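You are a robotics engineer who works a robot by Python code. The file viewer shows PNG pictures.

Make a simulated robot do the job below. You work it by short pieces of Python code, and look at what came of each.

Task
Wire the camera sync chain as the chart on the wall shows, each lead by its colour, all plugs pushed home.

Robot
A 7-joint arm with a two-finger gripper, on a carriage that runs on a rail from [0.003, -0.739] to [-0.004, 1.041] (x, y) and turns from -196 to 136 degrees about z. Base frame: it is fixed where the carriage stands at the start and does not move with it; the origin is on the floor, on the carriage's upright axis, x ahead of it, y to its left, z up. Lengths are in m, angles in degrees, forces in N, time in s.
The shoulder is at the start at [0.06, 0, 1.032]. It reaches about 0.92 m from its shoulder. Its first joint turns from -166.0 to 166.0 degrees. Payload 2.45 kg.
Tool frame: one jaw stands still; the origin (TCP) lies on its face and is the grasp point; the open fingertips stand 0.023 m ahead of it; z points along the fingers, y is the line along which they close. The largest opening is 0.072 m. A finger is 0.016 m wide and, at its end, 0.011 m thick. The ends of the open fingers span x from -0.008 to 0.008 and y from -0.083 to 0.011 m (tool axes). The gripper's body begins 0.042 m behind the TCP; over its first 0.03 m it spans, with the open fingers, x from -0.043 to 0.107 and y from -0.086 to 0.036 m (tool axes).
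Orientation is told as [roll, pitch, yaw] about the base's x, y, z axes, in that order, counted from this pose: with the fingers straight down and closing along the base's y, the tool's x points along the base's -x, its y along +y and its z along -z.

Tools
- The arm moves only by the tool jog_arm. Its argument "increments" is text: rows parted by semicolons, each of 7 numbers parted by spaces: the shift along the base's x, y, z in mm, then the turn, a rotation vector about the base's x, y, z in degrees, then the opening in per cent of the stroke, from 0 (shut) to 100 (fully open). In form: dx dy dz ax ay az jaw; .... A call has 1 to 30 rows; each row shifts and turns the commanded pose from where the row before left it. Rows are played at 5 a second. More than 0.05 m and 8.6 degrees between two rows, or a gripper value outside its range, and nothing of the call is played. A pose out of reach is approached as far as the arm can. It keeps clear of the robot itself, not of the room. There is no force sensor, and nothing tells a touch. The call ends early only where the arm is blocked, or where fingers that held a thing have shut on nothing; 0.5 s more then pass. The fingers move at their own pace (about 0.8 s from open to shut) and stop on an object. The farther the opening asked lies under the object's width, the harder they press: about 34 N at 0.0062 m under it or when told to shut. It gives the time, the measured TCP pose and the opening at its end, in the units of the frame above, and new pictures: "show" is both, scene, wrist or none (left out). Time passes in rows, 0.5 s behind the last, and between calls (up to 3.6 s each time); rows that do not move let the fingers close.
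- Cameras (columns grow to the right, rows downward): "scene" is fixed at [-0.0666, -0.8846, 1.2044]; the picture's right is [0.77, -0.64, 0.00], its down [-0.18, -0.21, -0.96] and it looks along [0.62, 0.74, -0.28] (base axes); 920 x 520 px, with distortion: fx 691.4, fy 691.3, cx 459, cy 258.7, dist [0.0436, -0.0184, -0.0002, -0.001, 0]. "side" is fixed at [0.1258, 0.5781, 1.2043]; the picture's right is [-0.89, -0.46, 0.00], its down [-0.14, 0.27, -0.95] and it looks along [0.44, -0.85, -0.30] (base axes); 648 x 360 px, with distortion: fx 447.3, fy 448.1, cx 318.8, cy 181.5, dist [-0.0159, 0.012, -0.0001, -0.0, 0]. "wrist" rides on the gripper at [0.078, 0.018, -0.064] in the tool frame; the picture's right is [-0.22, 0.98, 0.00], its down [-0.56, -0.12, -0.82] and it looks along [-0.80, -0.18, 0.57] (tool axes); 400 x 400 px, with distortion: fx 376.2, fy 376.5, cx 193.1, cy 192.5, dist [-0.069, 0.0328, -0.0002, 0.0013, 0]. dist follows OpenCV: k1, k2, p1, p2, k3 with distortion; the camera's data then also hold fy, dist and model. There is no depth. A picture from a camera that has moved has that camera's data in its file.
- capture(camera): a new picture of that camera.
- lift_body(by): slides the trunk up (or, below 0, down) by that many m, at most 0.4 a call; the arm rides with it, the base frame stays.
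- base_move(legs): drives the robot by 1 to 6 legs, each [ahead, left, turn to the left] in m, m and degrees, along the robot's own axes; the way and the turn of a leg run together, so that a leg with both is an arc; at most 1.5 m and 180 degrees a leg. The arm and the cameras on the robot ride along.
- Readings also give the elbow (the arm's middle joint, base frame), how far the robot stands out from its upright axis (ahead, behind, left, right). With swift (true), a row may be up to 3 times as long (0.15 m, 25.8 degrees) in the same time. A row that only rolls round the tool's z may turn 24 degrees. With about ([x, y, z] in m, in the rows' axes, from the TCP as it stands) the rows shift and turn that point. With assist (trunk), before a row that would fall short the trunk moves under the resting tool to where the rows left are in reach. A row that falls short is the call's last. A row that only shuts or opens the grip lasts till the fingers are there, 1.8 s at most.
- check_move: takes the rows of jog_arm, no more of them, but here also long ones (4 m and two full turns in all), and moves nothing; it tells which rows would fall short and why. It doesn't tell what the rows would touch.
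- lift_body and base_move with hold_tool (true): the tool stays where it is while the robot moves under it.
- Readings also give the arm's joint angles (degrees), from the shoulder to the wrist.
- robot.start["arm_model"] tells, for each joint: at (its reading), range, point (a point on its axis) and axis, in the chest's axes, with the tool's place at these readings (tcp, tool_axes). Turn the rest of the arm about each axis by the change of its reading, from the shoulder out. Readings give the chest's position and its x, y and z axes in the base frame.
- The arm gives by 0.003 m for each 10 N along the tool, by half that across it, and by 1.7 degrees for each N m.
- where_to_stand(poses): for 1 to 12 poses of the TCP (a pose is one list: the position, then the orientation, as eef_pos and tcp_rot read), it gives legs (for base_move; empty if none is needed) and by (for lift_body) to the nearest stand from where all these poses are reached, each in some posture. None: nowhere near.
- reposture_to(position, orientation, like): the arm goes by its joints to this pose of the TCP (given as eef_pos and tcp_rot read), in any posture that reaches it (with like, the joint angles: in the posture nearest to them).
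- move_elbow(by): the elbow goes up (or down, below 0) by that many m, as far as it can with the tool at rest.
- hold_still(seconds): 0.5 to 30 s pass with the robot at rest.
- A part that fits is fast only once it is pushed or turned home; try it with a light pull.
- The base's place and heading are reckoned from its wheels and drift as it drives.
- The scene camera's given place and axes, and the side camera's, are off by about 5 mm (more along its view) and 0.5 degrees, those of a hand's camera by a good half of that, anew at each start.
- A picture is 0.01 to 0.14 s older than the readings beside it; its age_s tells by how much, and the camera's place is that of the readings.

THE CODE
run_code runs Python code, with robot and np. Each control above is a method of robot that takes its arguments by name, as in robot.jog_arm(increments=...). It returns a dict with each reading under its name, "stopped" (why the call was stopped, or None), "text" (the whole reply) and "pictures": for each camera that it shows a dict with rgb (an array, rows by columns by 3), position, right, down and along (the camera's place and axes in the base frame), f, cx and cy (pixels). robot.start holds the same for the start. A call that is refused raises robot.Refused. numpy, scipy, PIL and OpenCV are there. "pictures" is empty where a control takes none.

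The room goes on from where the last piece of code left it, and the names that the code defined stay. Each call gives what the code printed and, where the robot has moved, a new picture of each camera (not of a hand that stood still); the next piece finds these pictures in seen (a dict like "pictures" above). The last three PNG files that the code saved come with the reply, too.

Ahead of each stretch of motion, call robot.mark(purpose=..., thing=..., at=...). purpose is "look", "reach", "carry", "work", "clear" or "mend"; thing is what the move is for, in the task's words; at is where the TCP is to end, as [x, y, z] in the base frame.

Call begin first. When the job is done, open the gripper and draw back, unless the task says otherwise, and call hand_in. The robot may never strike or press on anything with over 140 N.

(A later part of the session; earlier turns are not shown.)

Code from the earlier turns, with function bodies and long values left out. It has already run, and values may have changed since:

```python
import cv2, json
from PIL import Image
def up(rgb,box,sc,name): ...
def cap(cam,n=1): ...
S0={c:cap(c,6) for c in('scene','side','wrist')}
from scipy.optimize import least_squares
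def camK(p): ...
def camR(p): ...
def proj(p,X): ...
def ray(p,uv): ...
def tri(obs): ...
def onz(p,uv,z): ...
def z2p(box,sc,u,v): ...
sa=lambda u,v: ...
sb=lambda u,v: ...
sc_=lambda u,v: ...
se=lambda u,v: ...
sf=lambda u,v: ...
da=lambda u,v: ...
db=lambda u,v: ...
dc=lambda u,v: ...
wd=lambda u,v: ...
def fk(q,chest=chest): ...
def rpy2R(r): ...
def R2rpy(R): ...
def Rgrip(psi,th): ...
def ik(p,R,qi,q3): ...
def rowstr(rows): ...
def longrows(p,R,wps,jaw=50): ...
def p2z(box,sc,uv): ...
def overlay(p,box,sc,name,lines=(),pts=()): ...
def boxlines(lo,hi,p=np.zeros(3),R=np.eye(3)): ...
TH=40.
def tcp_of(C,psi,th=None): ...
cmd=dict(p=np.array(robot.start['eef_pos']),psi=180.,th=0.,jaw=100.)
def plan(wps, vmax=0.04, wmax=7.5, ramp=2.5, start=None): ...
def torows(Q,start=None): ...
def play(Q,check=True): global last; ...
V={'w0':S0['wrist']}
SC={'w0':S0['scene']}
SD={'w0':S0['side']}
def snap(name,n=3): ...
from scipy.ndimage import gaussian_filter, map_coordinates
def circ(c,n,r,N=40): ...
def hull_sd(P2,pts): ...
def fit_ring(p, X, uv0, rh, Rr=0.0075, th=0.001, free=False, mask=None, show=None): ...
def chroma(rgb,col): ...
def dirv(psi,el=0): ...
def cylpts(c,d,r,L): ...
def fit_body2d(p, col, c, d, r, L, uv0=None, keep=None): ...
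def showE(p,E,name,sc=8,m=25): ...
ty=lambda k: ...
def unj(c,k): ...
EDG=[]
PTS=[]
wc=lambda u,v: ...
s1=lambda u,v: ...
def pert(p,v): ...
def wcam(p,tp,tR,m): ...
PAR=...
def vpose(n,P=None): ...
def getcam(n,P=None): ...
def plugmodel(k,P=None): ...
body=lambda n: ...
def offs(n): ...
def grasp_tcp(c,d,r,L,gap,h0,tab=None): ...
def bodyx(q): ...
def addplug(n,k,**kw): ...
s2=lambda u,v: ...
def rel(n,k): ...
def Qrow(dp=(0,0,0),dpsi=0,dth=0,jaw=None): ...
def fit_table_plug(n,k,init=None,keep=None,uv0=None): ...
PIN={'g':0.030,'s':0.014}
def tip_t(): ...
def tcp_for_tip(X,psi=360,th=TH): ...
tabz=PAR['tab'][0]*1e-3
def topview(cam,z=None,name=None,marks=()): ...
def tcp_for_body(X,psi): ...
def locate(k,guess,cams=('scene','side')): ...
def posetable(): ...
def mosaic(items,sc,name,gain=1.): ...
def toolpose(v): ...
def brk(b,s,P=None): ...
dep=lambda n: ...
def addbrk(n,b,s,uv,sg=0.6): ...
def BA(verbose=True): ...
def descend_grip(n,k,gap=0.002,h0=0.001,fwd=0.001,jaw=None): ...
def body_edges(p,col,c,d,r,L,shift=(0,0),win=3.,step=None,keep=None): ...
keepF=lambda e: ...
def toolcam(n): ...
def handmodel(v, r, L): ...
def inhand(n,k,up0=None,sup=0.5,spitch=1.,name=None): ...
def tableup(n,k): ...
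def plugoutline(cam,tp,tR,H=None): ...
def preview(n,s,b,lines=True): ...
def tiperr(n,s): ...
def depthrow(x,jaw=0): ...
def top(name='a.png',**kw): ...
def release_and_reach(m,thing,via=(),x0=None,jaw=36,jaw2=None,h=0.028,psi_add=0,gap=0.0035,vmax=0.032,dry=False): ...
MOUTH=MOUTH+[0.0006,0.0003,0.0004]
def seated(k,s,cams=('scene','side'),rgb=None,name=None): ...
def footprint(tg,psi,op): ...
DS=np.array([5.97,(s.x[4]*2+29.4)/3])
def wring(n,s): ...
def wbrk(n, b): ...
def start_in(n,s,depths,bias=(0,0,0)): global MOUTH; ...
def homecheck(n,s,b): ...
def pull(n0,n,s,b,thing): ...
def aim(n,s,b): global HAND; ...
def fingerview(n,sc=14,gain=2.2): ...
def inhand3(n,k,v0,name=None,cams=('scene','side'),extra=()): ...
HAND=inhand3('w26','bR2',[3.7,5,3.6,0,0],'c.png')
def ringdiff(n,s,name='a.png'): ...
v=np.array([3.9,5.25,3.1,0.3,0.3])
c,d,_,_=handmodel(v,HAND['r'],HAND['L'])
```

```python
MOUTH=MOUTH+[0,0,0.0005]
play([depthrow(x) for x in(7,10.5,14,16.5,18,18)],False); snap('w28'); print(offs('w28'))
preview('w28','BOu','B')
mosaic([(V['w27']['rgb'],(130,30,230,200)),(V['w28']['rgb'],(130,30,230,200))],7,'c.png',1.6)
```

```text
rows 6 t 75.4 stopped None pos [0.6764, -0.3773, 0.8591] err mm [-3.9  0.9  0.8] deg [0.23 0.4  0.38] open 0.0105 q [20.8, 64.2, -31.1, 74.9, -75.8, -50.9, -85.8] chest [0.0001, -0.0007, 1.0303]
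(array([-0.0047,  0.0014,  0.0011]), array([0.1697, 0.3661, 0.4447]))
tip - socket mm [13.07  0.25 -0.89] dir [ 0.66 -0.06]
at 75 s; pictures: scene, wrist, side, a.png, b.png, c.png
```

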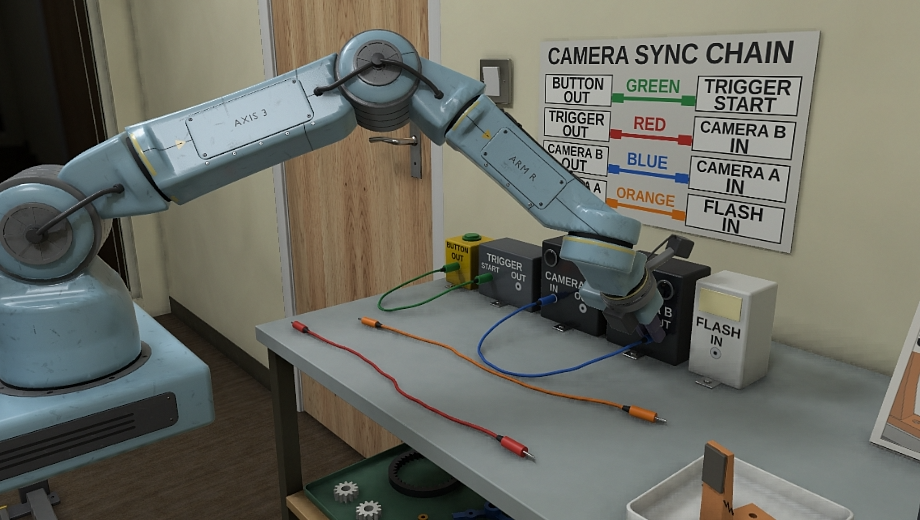

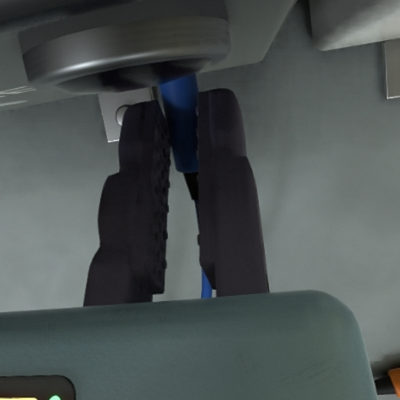

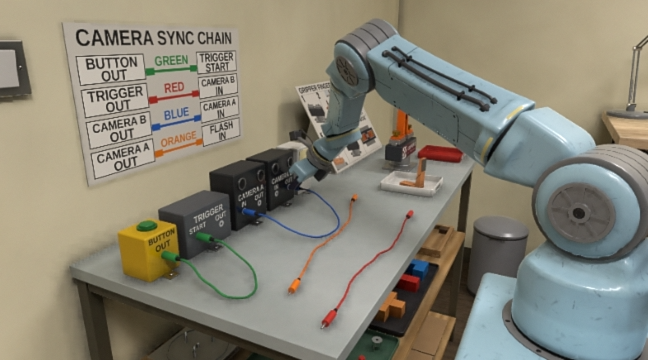

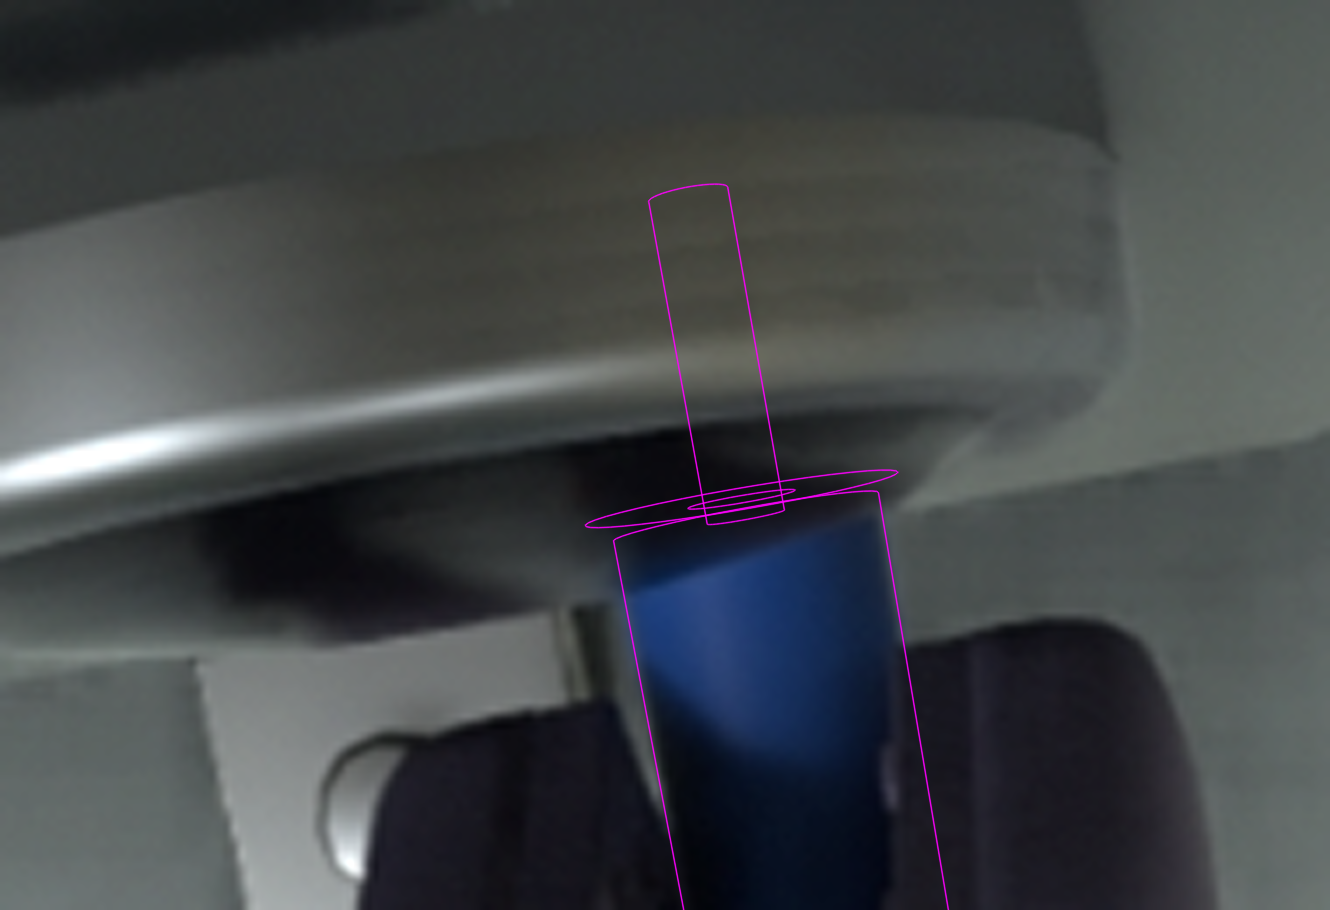

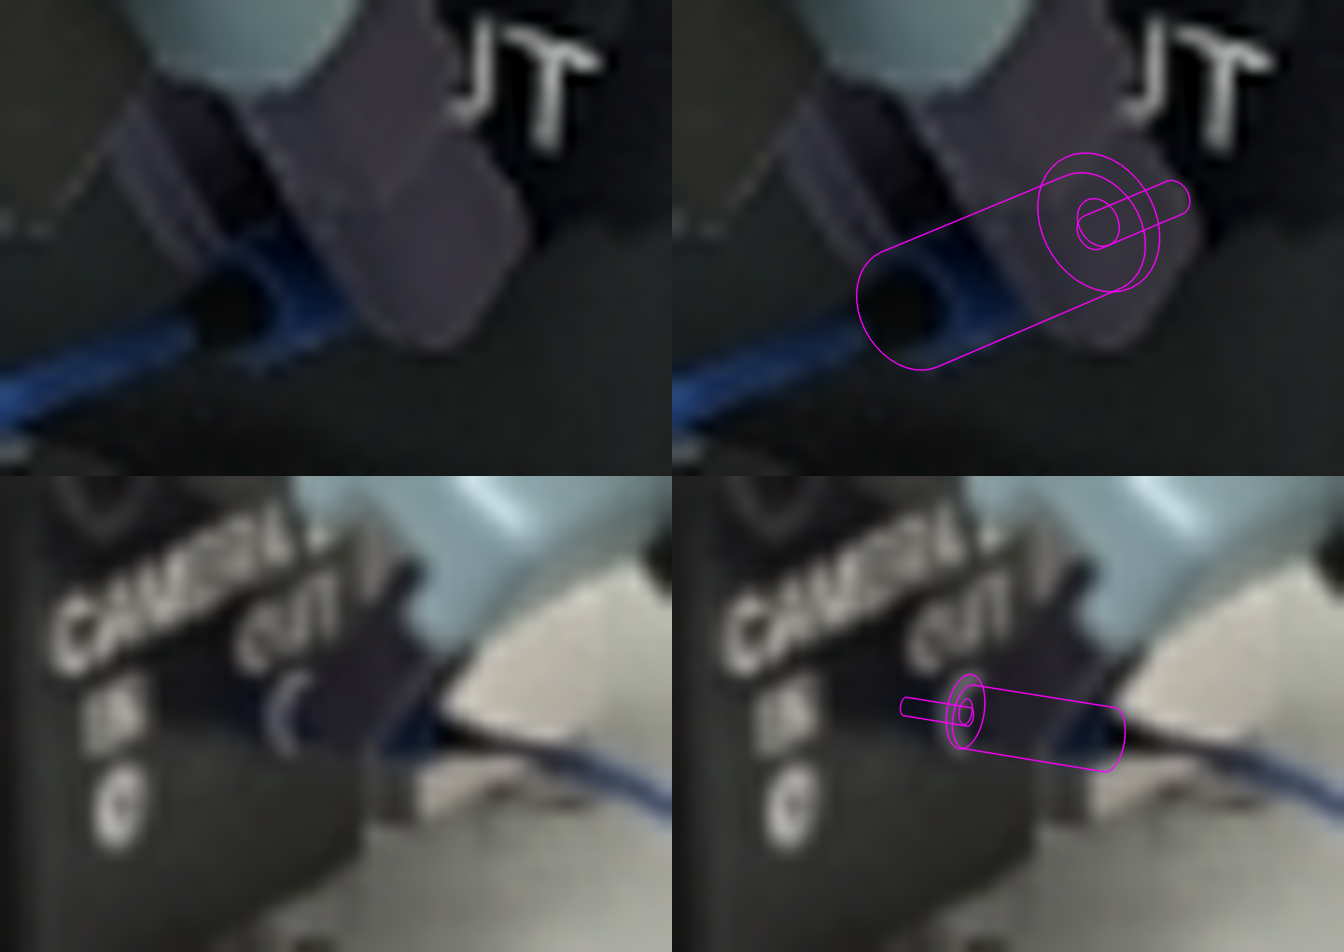

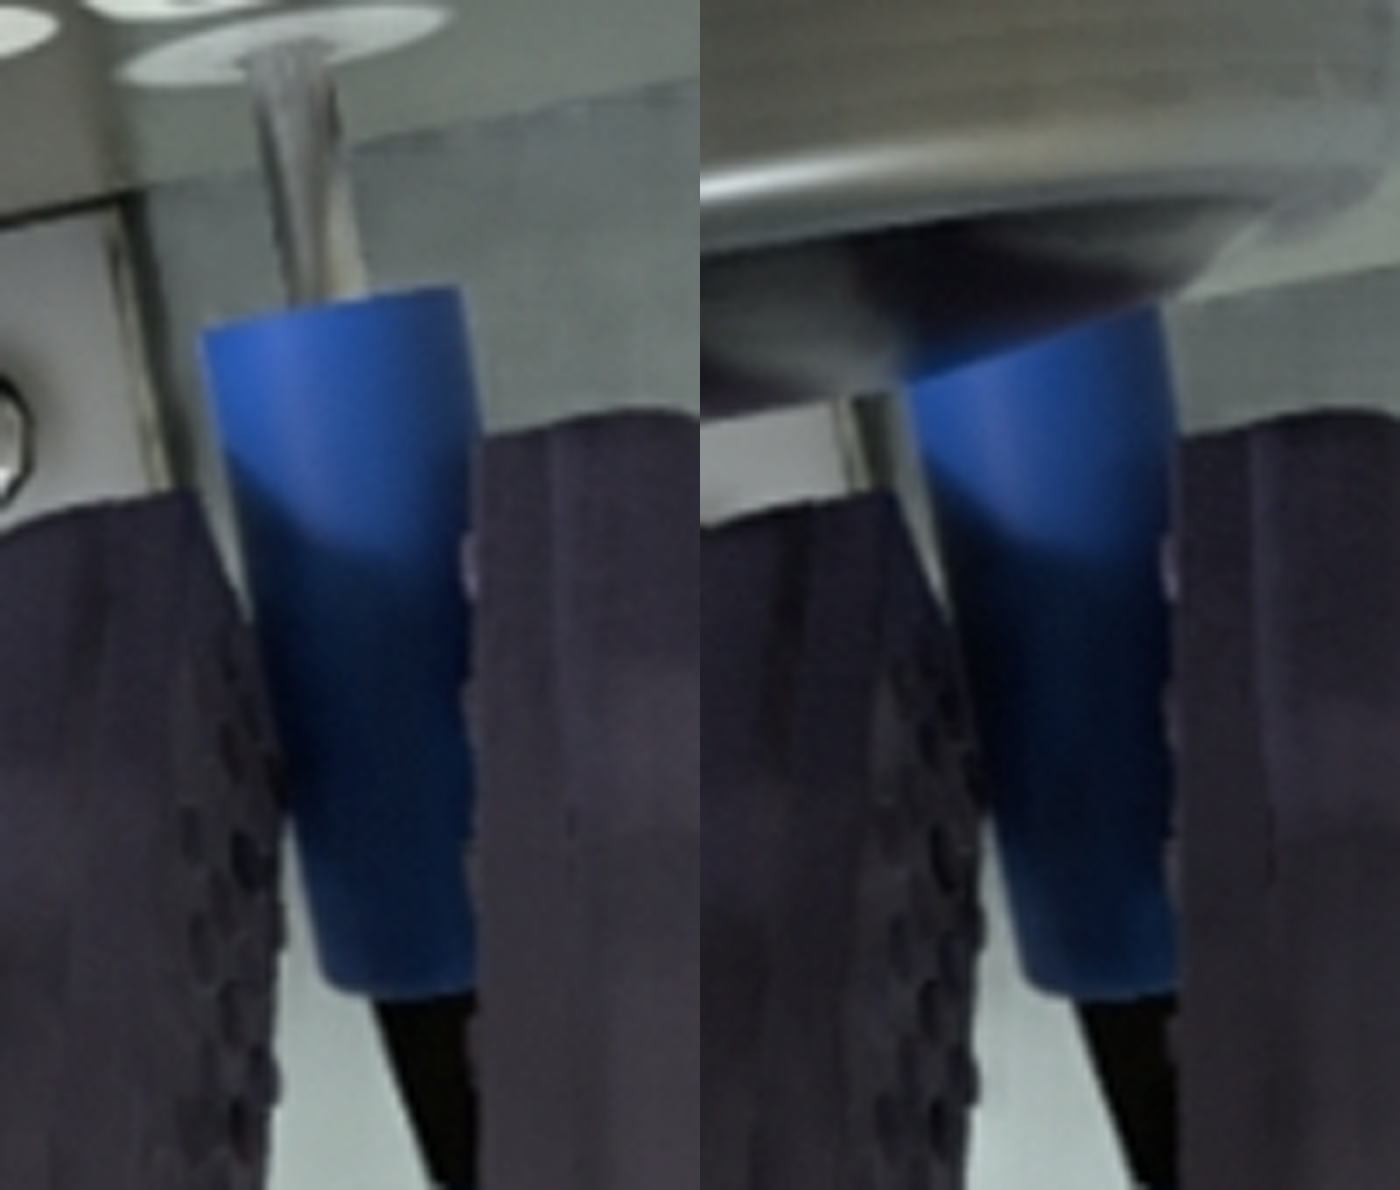

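```python
def wbrk(n,b,only=None):
    p=getcam(n); g=p['rgb'].astype(float).mean(2); A,B=proj(p,[brk(b,1),brk(b,-1)]); e=(B-A)/np.linalg.norm(B-A); nn=np.array([-e[1],e[0]]); out={}
    for s,P,sg in((1,A,1),(-1,B,-1)):
        if only is not None:
            if s not in only: continue
        elif not(8<P[0]<390 and 8<P[1]<280) or (110<P[0]<252 and P[1]>84) or (150<P[0]<203 and P[1]>30): continue
        ts=np.arange(-4,4.01,.1); pr=[map_coordinates(g,(P+nn*t+np.outer(np.arange(3,9)*sg,e))[:,::-1].T,order=3).mean() for t in ts]; P=P+nn*ts[np.argmax(pr)]
        ts=np.arange(-5,5.01,.1); pr=gaussian_filter(map_coordinates(g,(P+np.outer(ts*sg,e))[:,::-1].T,order=3),3); j=np.diff(pr).argmax()
        out[s]=P+e*sg*(ts[j]+0.6); print('bracket',b,s,np.round(out[s],2),np.round(out[s]-(A if s==1 else B),2))
    return out
def homecheck(n,s,bs):
    for b in ([bs] if isinstance(bs,str) else bs):
        for s_,uv in wbrk(n,b).items(): addbrk(n,b,s_,uv)
    BA(['v'+n]); print(n,'depth',np.round(tiperr(n,s)[0]*1e3,2))
homecheck('w28','BOu',['B','F'])
if tiperr('w28','BOu')[0][0]>0.0134:
    pull('w28','w29','BOu',['B','F'],'blue plug in CAMERA B OUT')
g=onz(getcam('scene'),(644,414),tabz+0.006); m=locate('oR2',[g[0],g[1],-78]); top('b.png');
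```

```text
bracket B 1 [108.02 141.11] [-0.69  0.11]
bracket F 1 [386.94  97.64] [ 0.17 -0.23]
vw28 [-0.05 -0.08 -0.23 -0.    0.   -0.01] +- [0.28 0.25 0.38 0.08 0.08 0.07]
large []
w28 depth [13.02  0.15 -1.13]
oR2 [ 554.7 -455.4  -78.8] n [65, 20] rms 0.80
at 75 s; pictures: b.png
```

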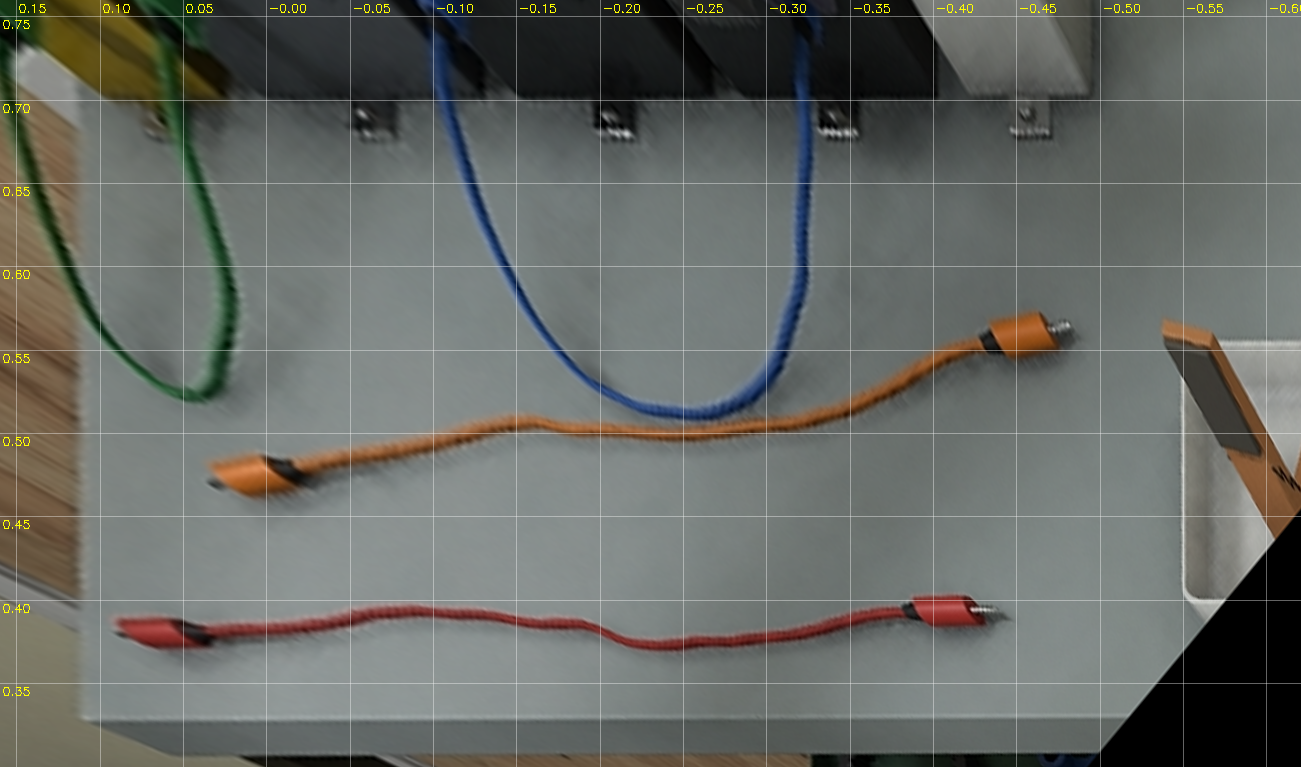

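```python
MOUTH=MOUTH+[0,0,0.0008]
play([depthrow(x) for x in(19,20,20)],False); snap('w29'); print(offs('w29'))
homecheck('w29','BOu',['B','F'])
mosaic([(V['w28']['rgb'],(130,30,230,200)),(V['w29']['rgb'],(130,30,230,200))],7,'c.png',1.6)
```

```text
rows 3 t 76.1 stopped None pos [0.6765, -0.3776, 0.8592] err mm [-5.8  0.6  0.5] deg [0.23 0.4  0.38] open 0.0105 q [20.8, 64.3, -31.1, 74.5, -76.0, -51.0, -85.4] chest [-0.0, -0.0007, 1.0303]
(array([-0.0054,  0.0009,  0.0005]), array([0.1872, 0.443 , 0.3899]))
bracket B 1 [108.88 143.53] [ 0.79 -0.74]
bracket F 1 [386.92 101.21] [ 1.   -0.05]
vw29 [-0.07  0.29  0.04  0.01  0.    0.02] +- [0.27 0.25 0.37 0.08 0.08 0.07]
large []
w29 depth [14.3   0.05 -1.14]
at 76 s; pictures: scene, wrist, side, c.png
```

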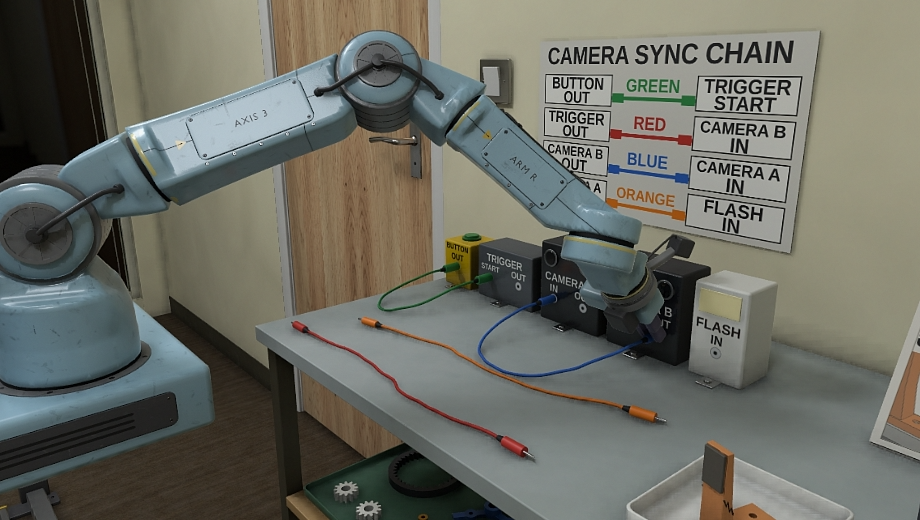

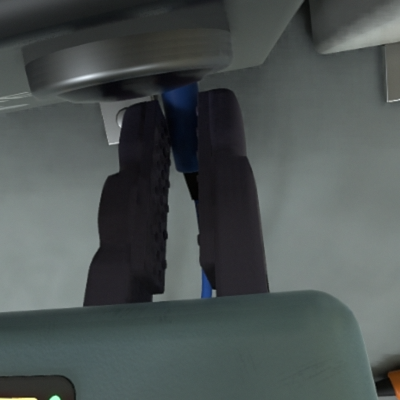

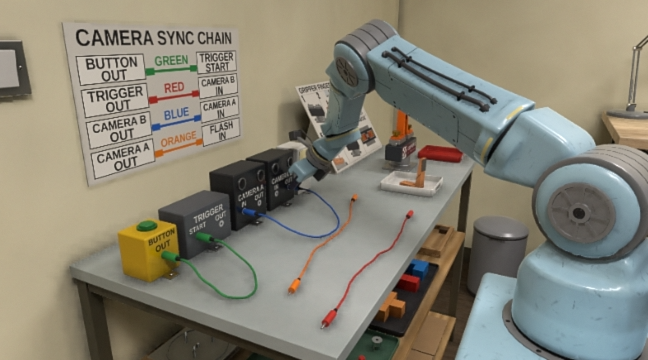

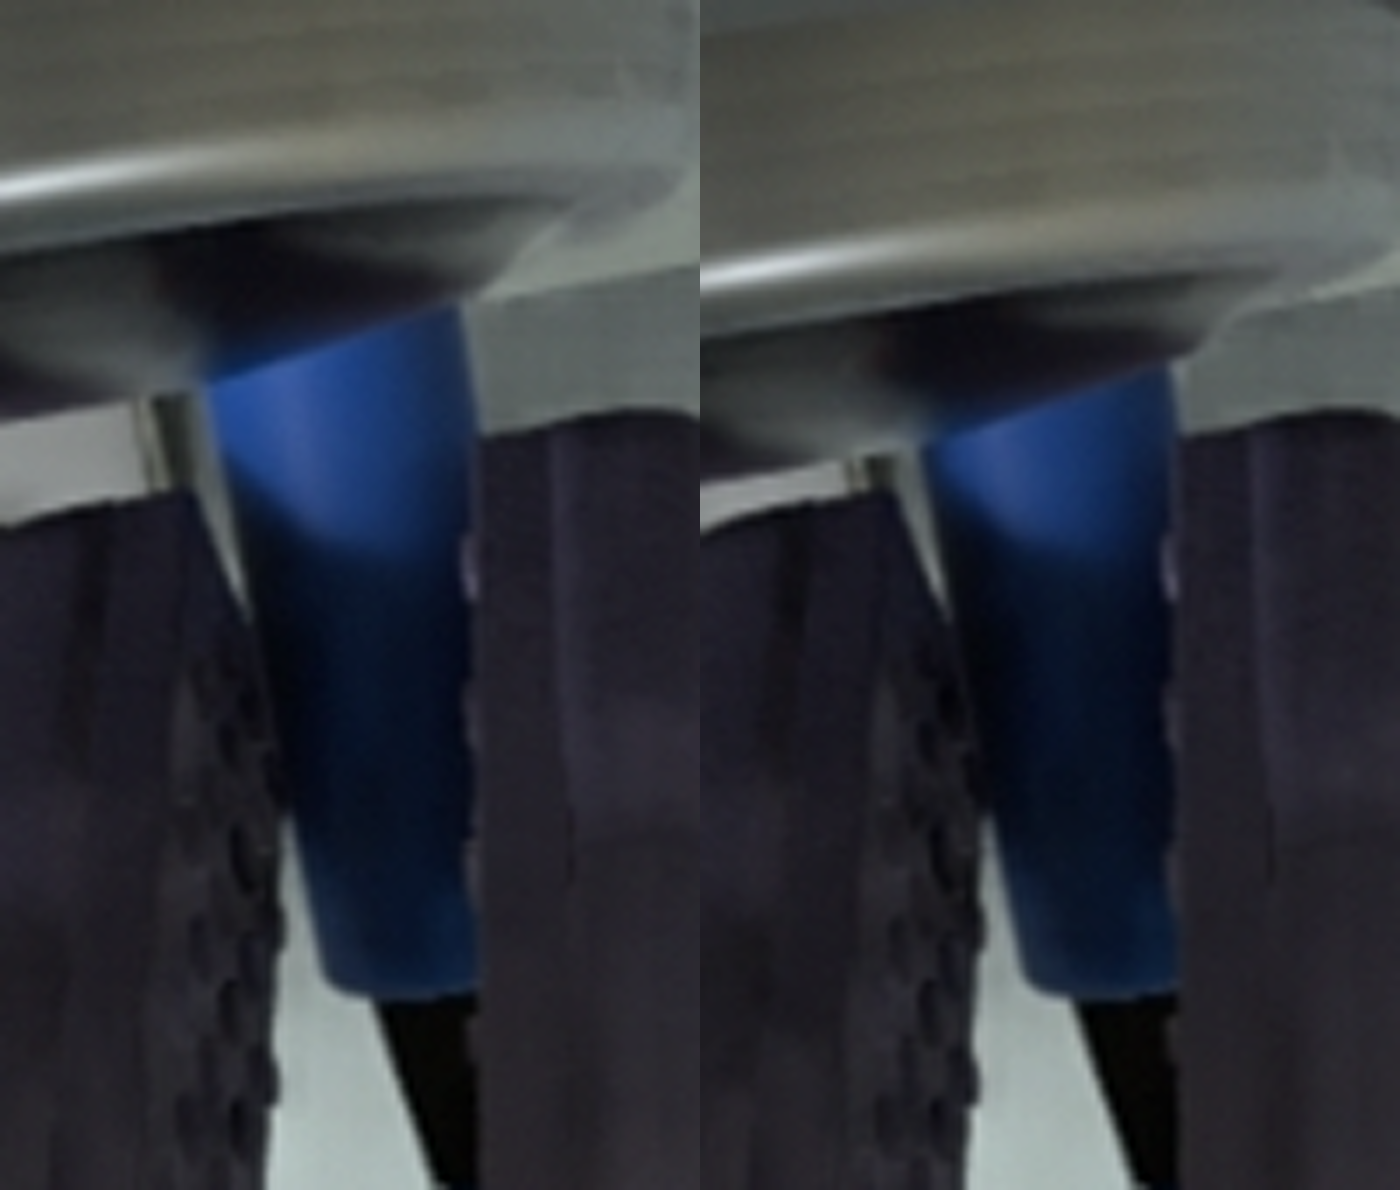

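```python
MOUTH=MOUTH-[0,0,0.0008]
pull('w29','w30','BOu',['B','F'],'blue plug in CAMERA B OUT')
seated('g','BO',name='b.png'); seated('g','TS',name='c.png'); seated('b','AI')
```

```text
rows 2 t 76.6 stopped None pos [0.6763, -0.3774, 0.859] err mm [ 1.2  0.9 -0.1] deg [ 0.15 -0.1   0.11] open 0.0105 q [20.8, 64.0, -31.0, 75.2, -75.1, -50.6, -86.6] chest [0.0006, -0.0, 1.0312]
(array([0.0012, 0.0013, 0.0001]), array([0.0798, 0.0018, 0.1883]))
bracket B 1 [108.87 144.68] [0.11 0.69]
bracket F 1 [387.17 100.95] [0.66 1.01]
vw30 [ 0.26  0.09 -0.15  0.   -0.01  0.01] +- [0.25 0.24 0.37 0.08 0.08 0.07]
large []
w30 depth [14.21  0.07 -0.99]
BO scene gap,dz,fat [ 0.19 -0.3  -0.33] 23
BO side gap,dz,fat [ 0.5   0.8  -0.59] 39
TS scene gap,dz,fat [-0.87  0.09 -0.4 ] 56
TS side gap,dz,fat [-2.1   1.24 -0.64] 61
AI scene gap,dz,fat [-0.85  0.41  0.03] 54
AI side gap,dz,fat [-3.12  0.99 -0.33] 45
at 77 s; pictures: scene, wrist, side, a.png, b.png, c.png
```

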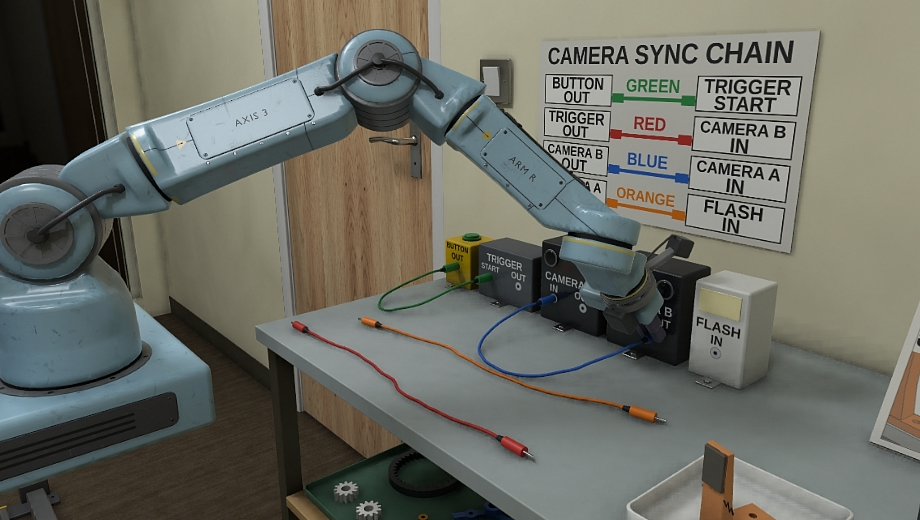

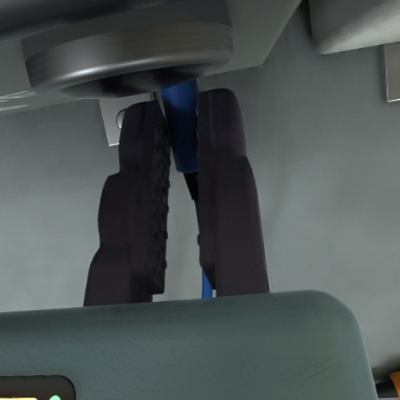

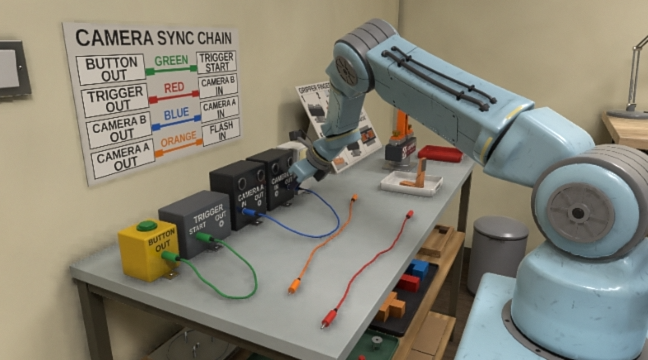

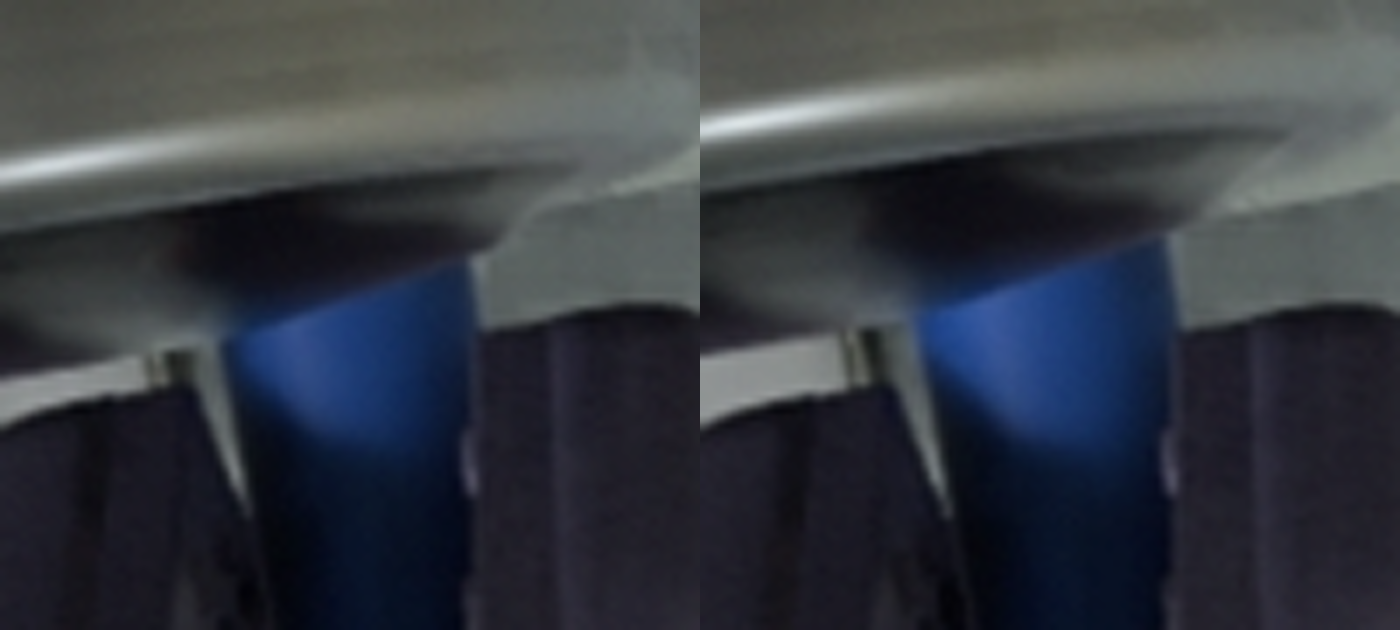

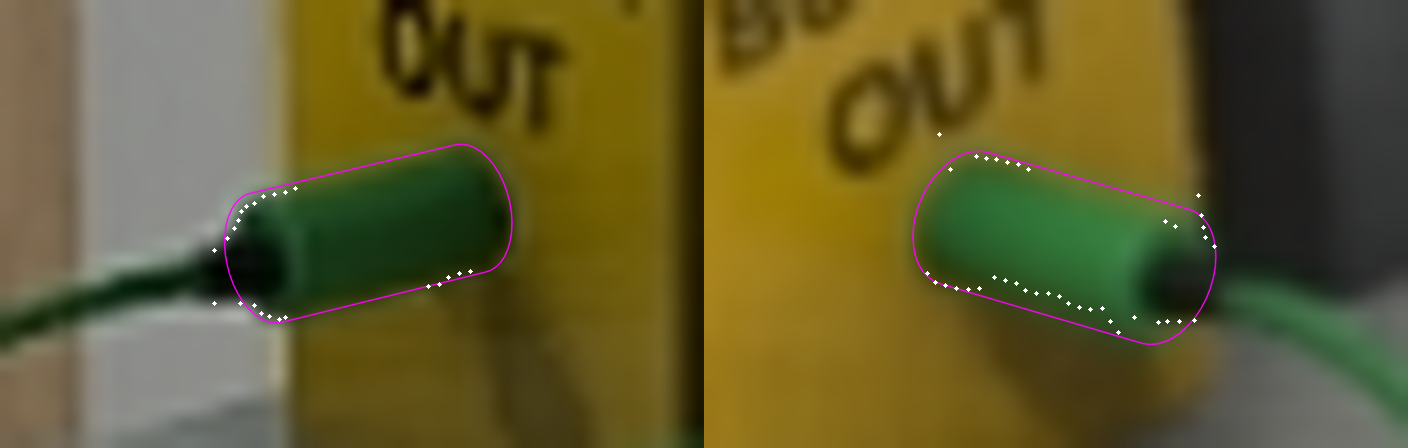

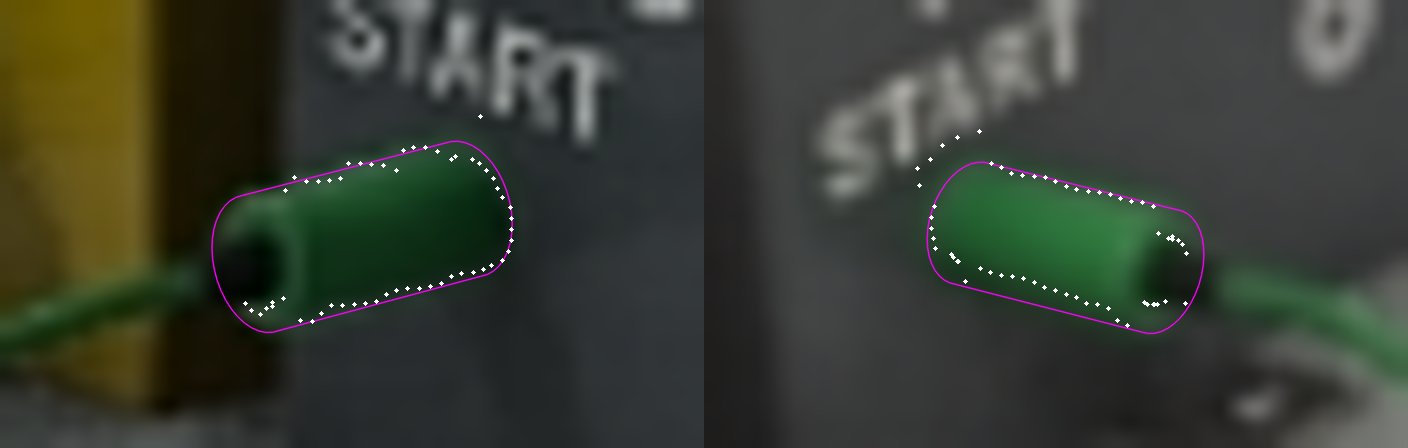

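```python
def bootedge(k,s,cn,rgb=None):
    r,L=(PAR['dim'][:2] if k=='g' else PAR['dim'][2:])*1e-3; c=getcam(cn); rgb=cap(cn,6)['rgb'] if rgb is None else rgb
    g=rgb.astype(float)@[.299,.587,.114]; X=PAR[s]*1e-3; to=c['position']-X; a0=np.arctan2(to[2],to[1]); xs=np.arange(-6,6.01,.1); pr=0
    for da in(-.5,-.25,0,.25,.5):
        P=X+np.c_[-L-xs*1e-3,0*xs+.0038*np.cos(a0+da),0*xs+.0038*np.sin(a0+da)]; pr=pr+map_coordinates(g,proj(c,P)[:,::-1].T,order=3)/5
    d=-np.diff(gaussian_filter(pr,4)); j=d.argmax(); w=np.clip(d-.4*d[j],0,None); return round(float((w*(xs[:-1]+.05)).sum()/w.sum()),2)
for cn in('scene','side'): print(cn,'BO',bootedge('g','BO',cn),'TS',bootedge('g','TS',cn),'AI',bootedge('b','AI',cn))
for n in('w10','w11','w12'): print(n,bootedge('g','BO','scene',SC[n]['rgb']),bootedge('g','BO','side',SD[n]['rgb']))
for n in('w16','w17','w18'): print(n,bootedge('g','TS','scene',SC[n]['rgb']),bootedge('g','TS','side',SD[n]['rgb']))
for n in('w28','w29','w30'): print(n,bootedge('b','BOu','scene',SC[n]['rgb']))
for n in('w22','w23','w24'): print(n,bootedge('b','AI','scene',SC[n]['rgb']))
```

```text
scene BO 0.06 TS -0.49 AI 0.27
side BO -0.39 TS -0.56 AI -0.65
w10 0.25 0.91
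w11 0.08 0.66
w12 -0.05 -0.16
w16 -0.11 0.79
w17 -0.57 0.61
w18 -0.52 -0.64
w28 0.51
w29 -0.94
w30 -0.55
w22 -0.18
w23 -0.15
w24 0.34
at 77 s; pictures: none, as the robot has not moved
```

```python
OFF=np.array([-0.0008,0.0003,0.0])
Q=release_and_reach(m,'orange lead, right plug',via=[([0.60,-0.42,0.89],320)],jaw=32,h=0.024,vmax=0.025)
snap('w31'); print(offs('w31'))
EDG[:]=[e for e in EDG if not(e[1]=='oR2' and e[0]=='side')]
E=addplug('w31','oR2',keep=keepF); BA(['oR2','vw31','tab']); rel('w31','oR2')
tg,psi=grasp_tcp(*plugmodel('oR2'),0.0025,0.001)
overlay(getcam('w31'),(40,0,300,260),4,'a.png',footprint(tg,psi,last['opening']));
```

```text
14 max body x 0.6632
rows 1 t 77.2 stopped None pos [0.6727, -0.3775, 0.8594] err mm [-2.4  0.8  0.3] deg [ 0.23 -0.   -0.32] open 0.022 q [20.8, 63.8, -31.1, 75.7, -74.9, -50.4, -86.6] chest [0.0004, -0.0, 1.0313]
rows 14 t 80.5 stopped None pos [0.5429, -0.4396, 0.8495] err mm [-0.5  4.   1.3] deg [-0.    0.   -0.11] open 0.022 q [3.4, 69.7, -55.3, 91.8, -101.7, -19.8, -3.4] chest [0.0003, -0.0, 1.0311]
(array([-0.0002,  0.0034,  0.0011]), array([-0.006 ,  0.0934, -0.0147]))
tab [800.52] +- [0.38]
oR2 [ 554.84 -456.19  -78.07] +- [0.38 0.37 0.51]
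vw31 [ 0.35  0.31 -0.19  0.01 -0.01  0.  ] +- [0.36 0.36 0.45 0.08 0.08 0.08]
large []
corner above table 25.86, gap 1.98, behind front 24.60, yaw diff 0.74
at 80 s; pictures: scene, wrist, side, a.png
```

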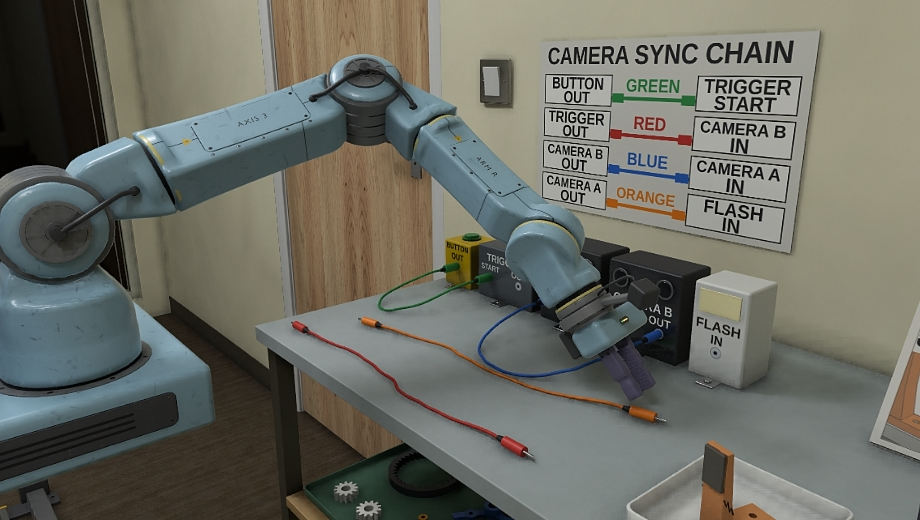

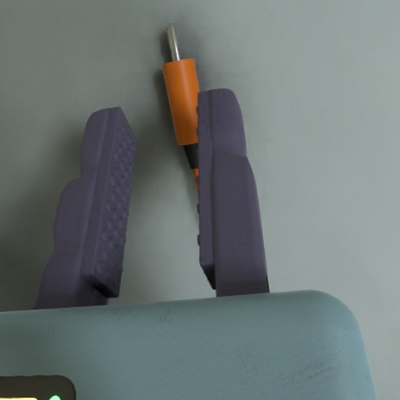

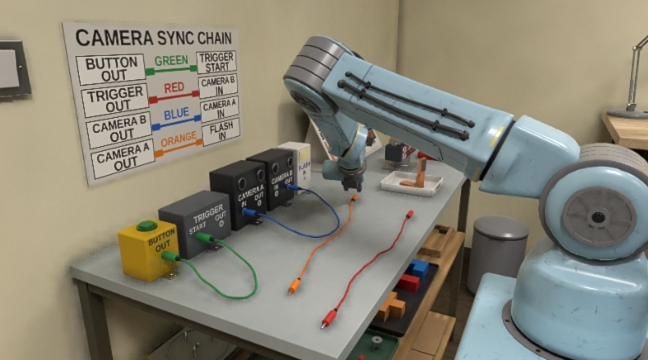

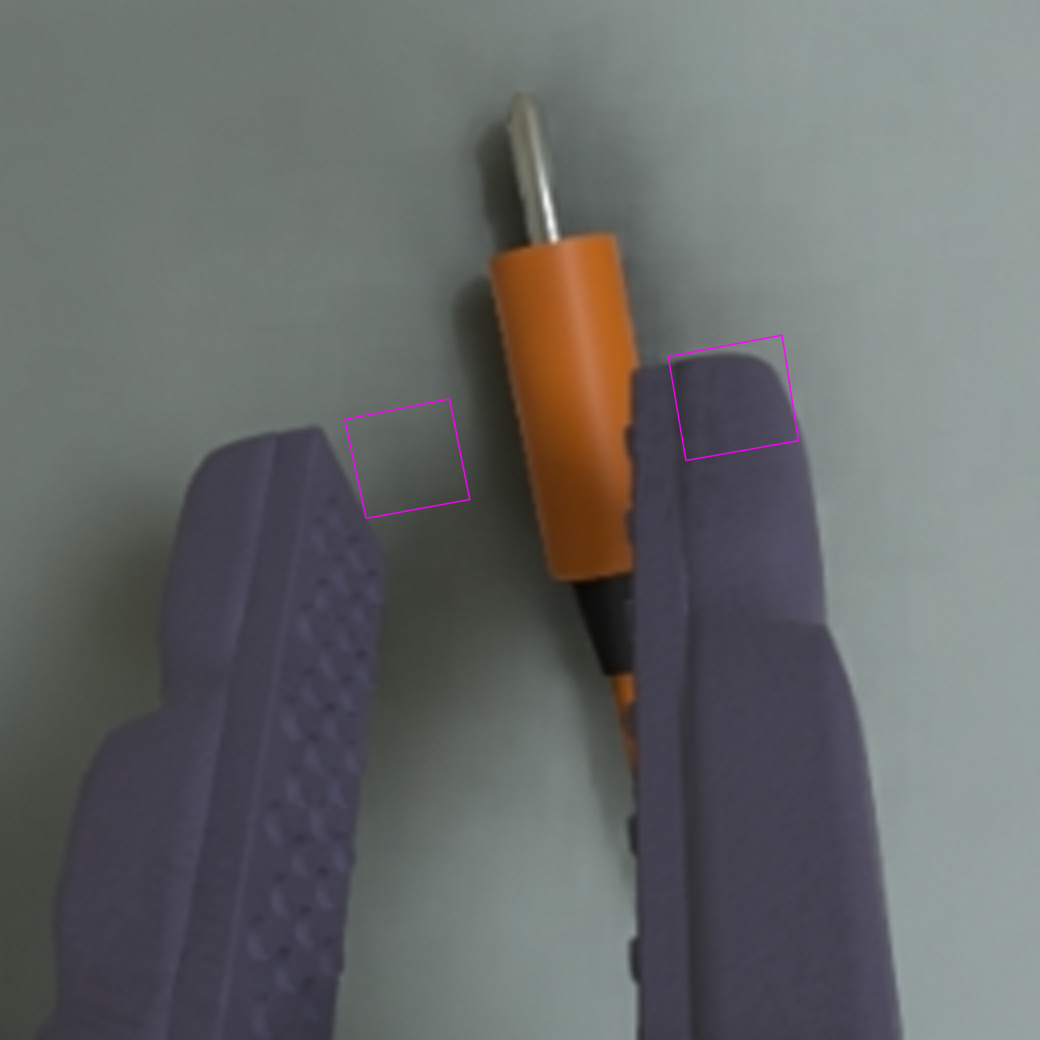

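```python
OFFT=np.array([-0.0004,0.0011,0.0001]); OFF=OFFT.copy()
def descend_grip(n,k,gap=0.0025,h0=0.0003,fwd=0.001):
    tg,psi=grasp_tcp(*plugmodel(k),gap,h0); tg=tg+dirv(psi)*fwd
    tp,tR=vpose(n); dpsi=(psi-cmd['psi']+180)%360-180
    p1=tg-(0.35*(tp-cmd['p'])+0.65*OFFT); j=cmd['jaw']
    Q=list(plan([(p1+[0,0,0.013],cmd['psi']+dpsi,TH,j),(p1,cmd['psi']+dpsi,TH,j)],vmax=0.012,ramp=2))
    Q.append(Q[-1].copy()); Q.append(np.r_[Q[-1][:5],0]); return play(Q)
descend_grip('w31','oR2'); snap('w32'); tu=tableup('w32','oR2'); print(tu)
inhand('w32','oR2',tu,sup=5); HAND=inhand('w32','oR2',min(5.8,(tu+5.7)/2),sup=.1,name='c.png')
assert 0.0095<last['opening']<0.012
tg=tcp_for_tip(PAR['FI']*1e-3+[-0.0045,0,0])-OFFT
Q=plan([(cmd['p']+[0.006,-0.004,0.024],cmd['psi']+4,TH,0),([0.60,-0.472,0.866],328,TH,0),(tg+[-0.014,-0.001,0.001],357,TH,0),(tg,360,TH,0)],vmax=0.016,wmax=7.5,ramp=2.5)
print(len(Q),max((q[:3]+Rgrip(q[3],q[4])@tip_t())[0] for q in Q[:-3]),max(bodyx(q)[0] for q in Q))
robot.mark(purpose='carry',thing='orange plug to FLASH IN',at=[float(v) for v in tg])
if play(Q):
    snap('w33'); print(offs('w33')); HAND=inhand('w33','oR2',HAND['v'][2],sup=.1); preview('w33','FI','F')
```

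```text
rows 7 t 82.8 stopped None pos [0.5428, -0.4484, 0.8249] err mm [-1.8  1.6  1.7] deg [-0.02  0.07 -0.3 ] open 0.01 q [5.7, 71.2, -52.2, 90.4, -99.5, -16.9, -7.7] chest [0.0003, -0.0, 1.0311]
5.112033304195185
w32 in hand [ 2.79  4.95  5.14 -0.55 -0.01] +- [0.07 0.09 0.35 0.32 0.85] n 39 rms 0.36
w32 in hand [ 2.79  4.9   5.39 -0.53  0.06] +- [0.07 0.06 0.1  0.32 0.85] n 39 rms 0.35
15 0.673656379464011 0.6493605419799563
rows 15 t 86.3 stopped None pos [0.6565, -0.4603, 0.8581] err mm [-3.   1.9  0.4] deg [ 0.08 -0.   -0.04] open 0.01 q [31.5, 68.3, -27.4, 62.1, -84.2, -54.4, -79.1] chest [0.0002, -0.0, 1.0314]
(array([-0.0027,  0.0026,  0.0007]), array([ 0.0271,  0.0551, -0.0312]))
w33 in hand [ 2.74  4.54  5.33  0.32 -0.15] +- [0.08 0.05 0.12 0.28 0.9 ] n 38 rms 0.34
tip - socket mm [-6.91  1.52  0.39] dir [ 0.29 -0.21]
at 86 s; pictures: scene, wrist, side, c.png, a.png, b.png
```

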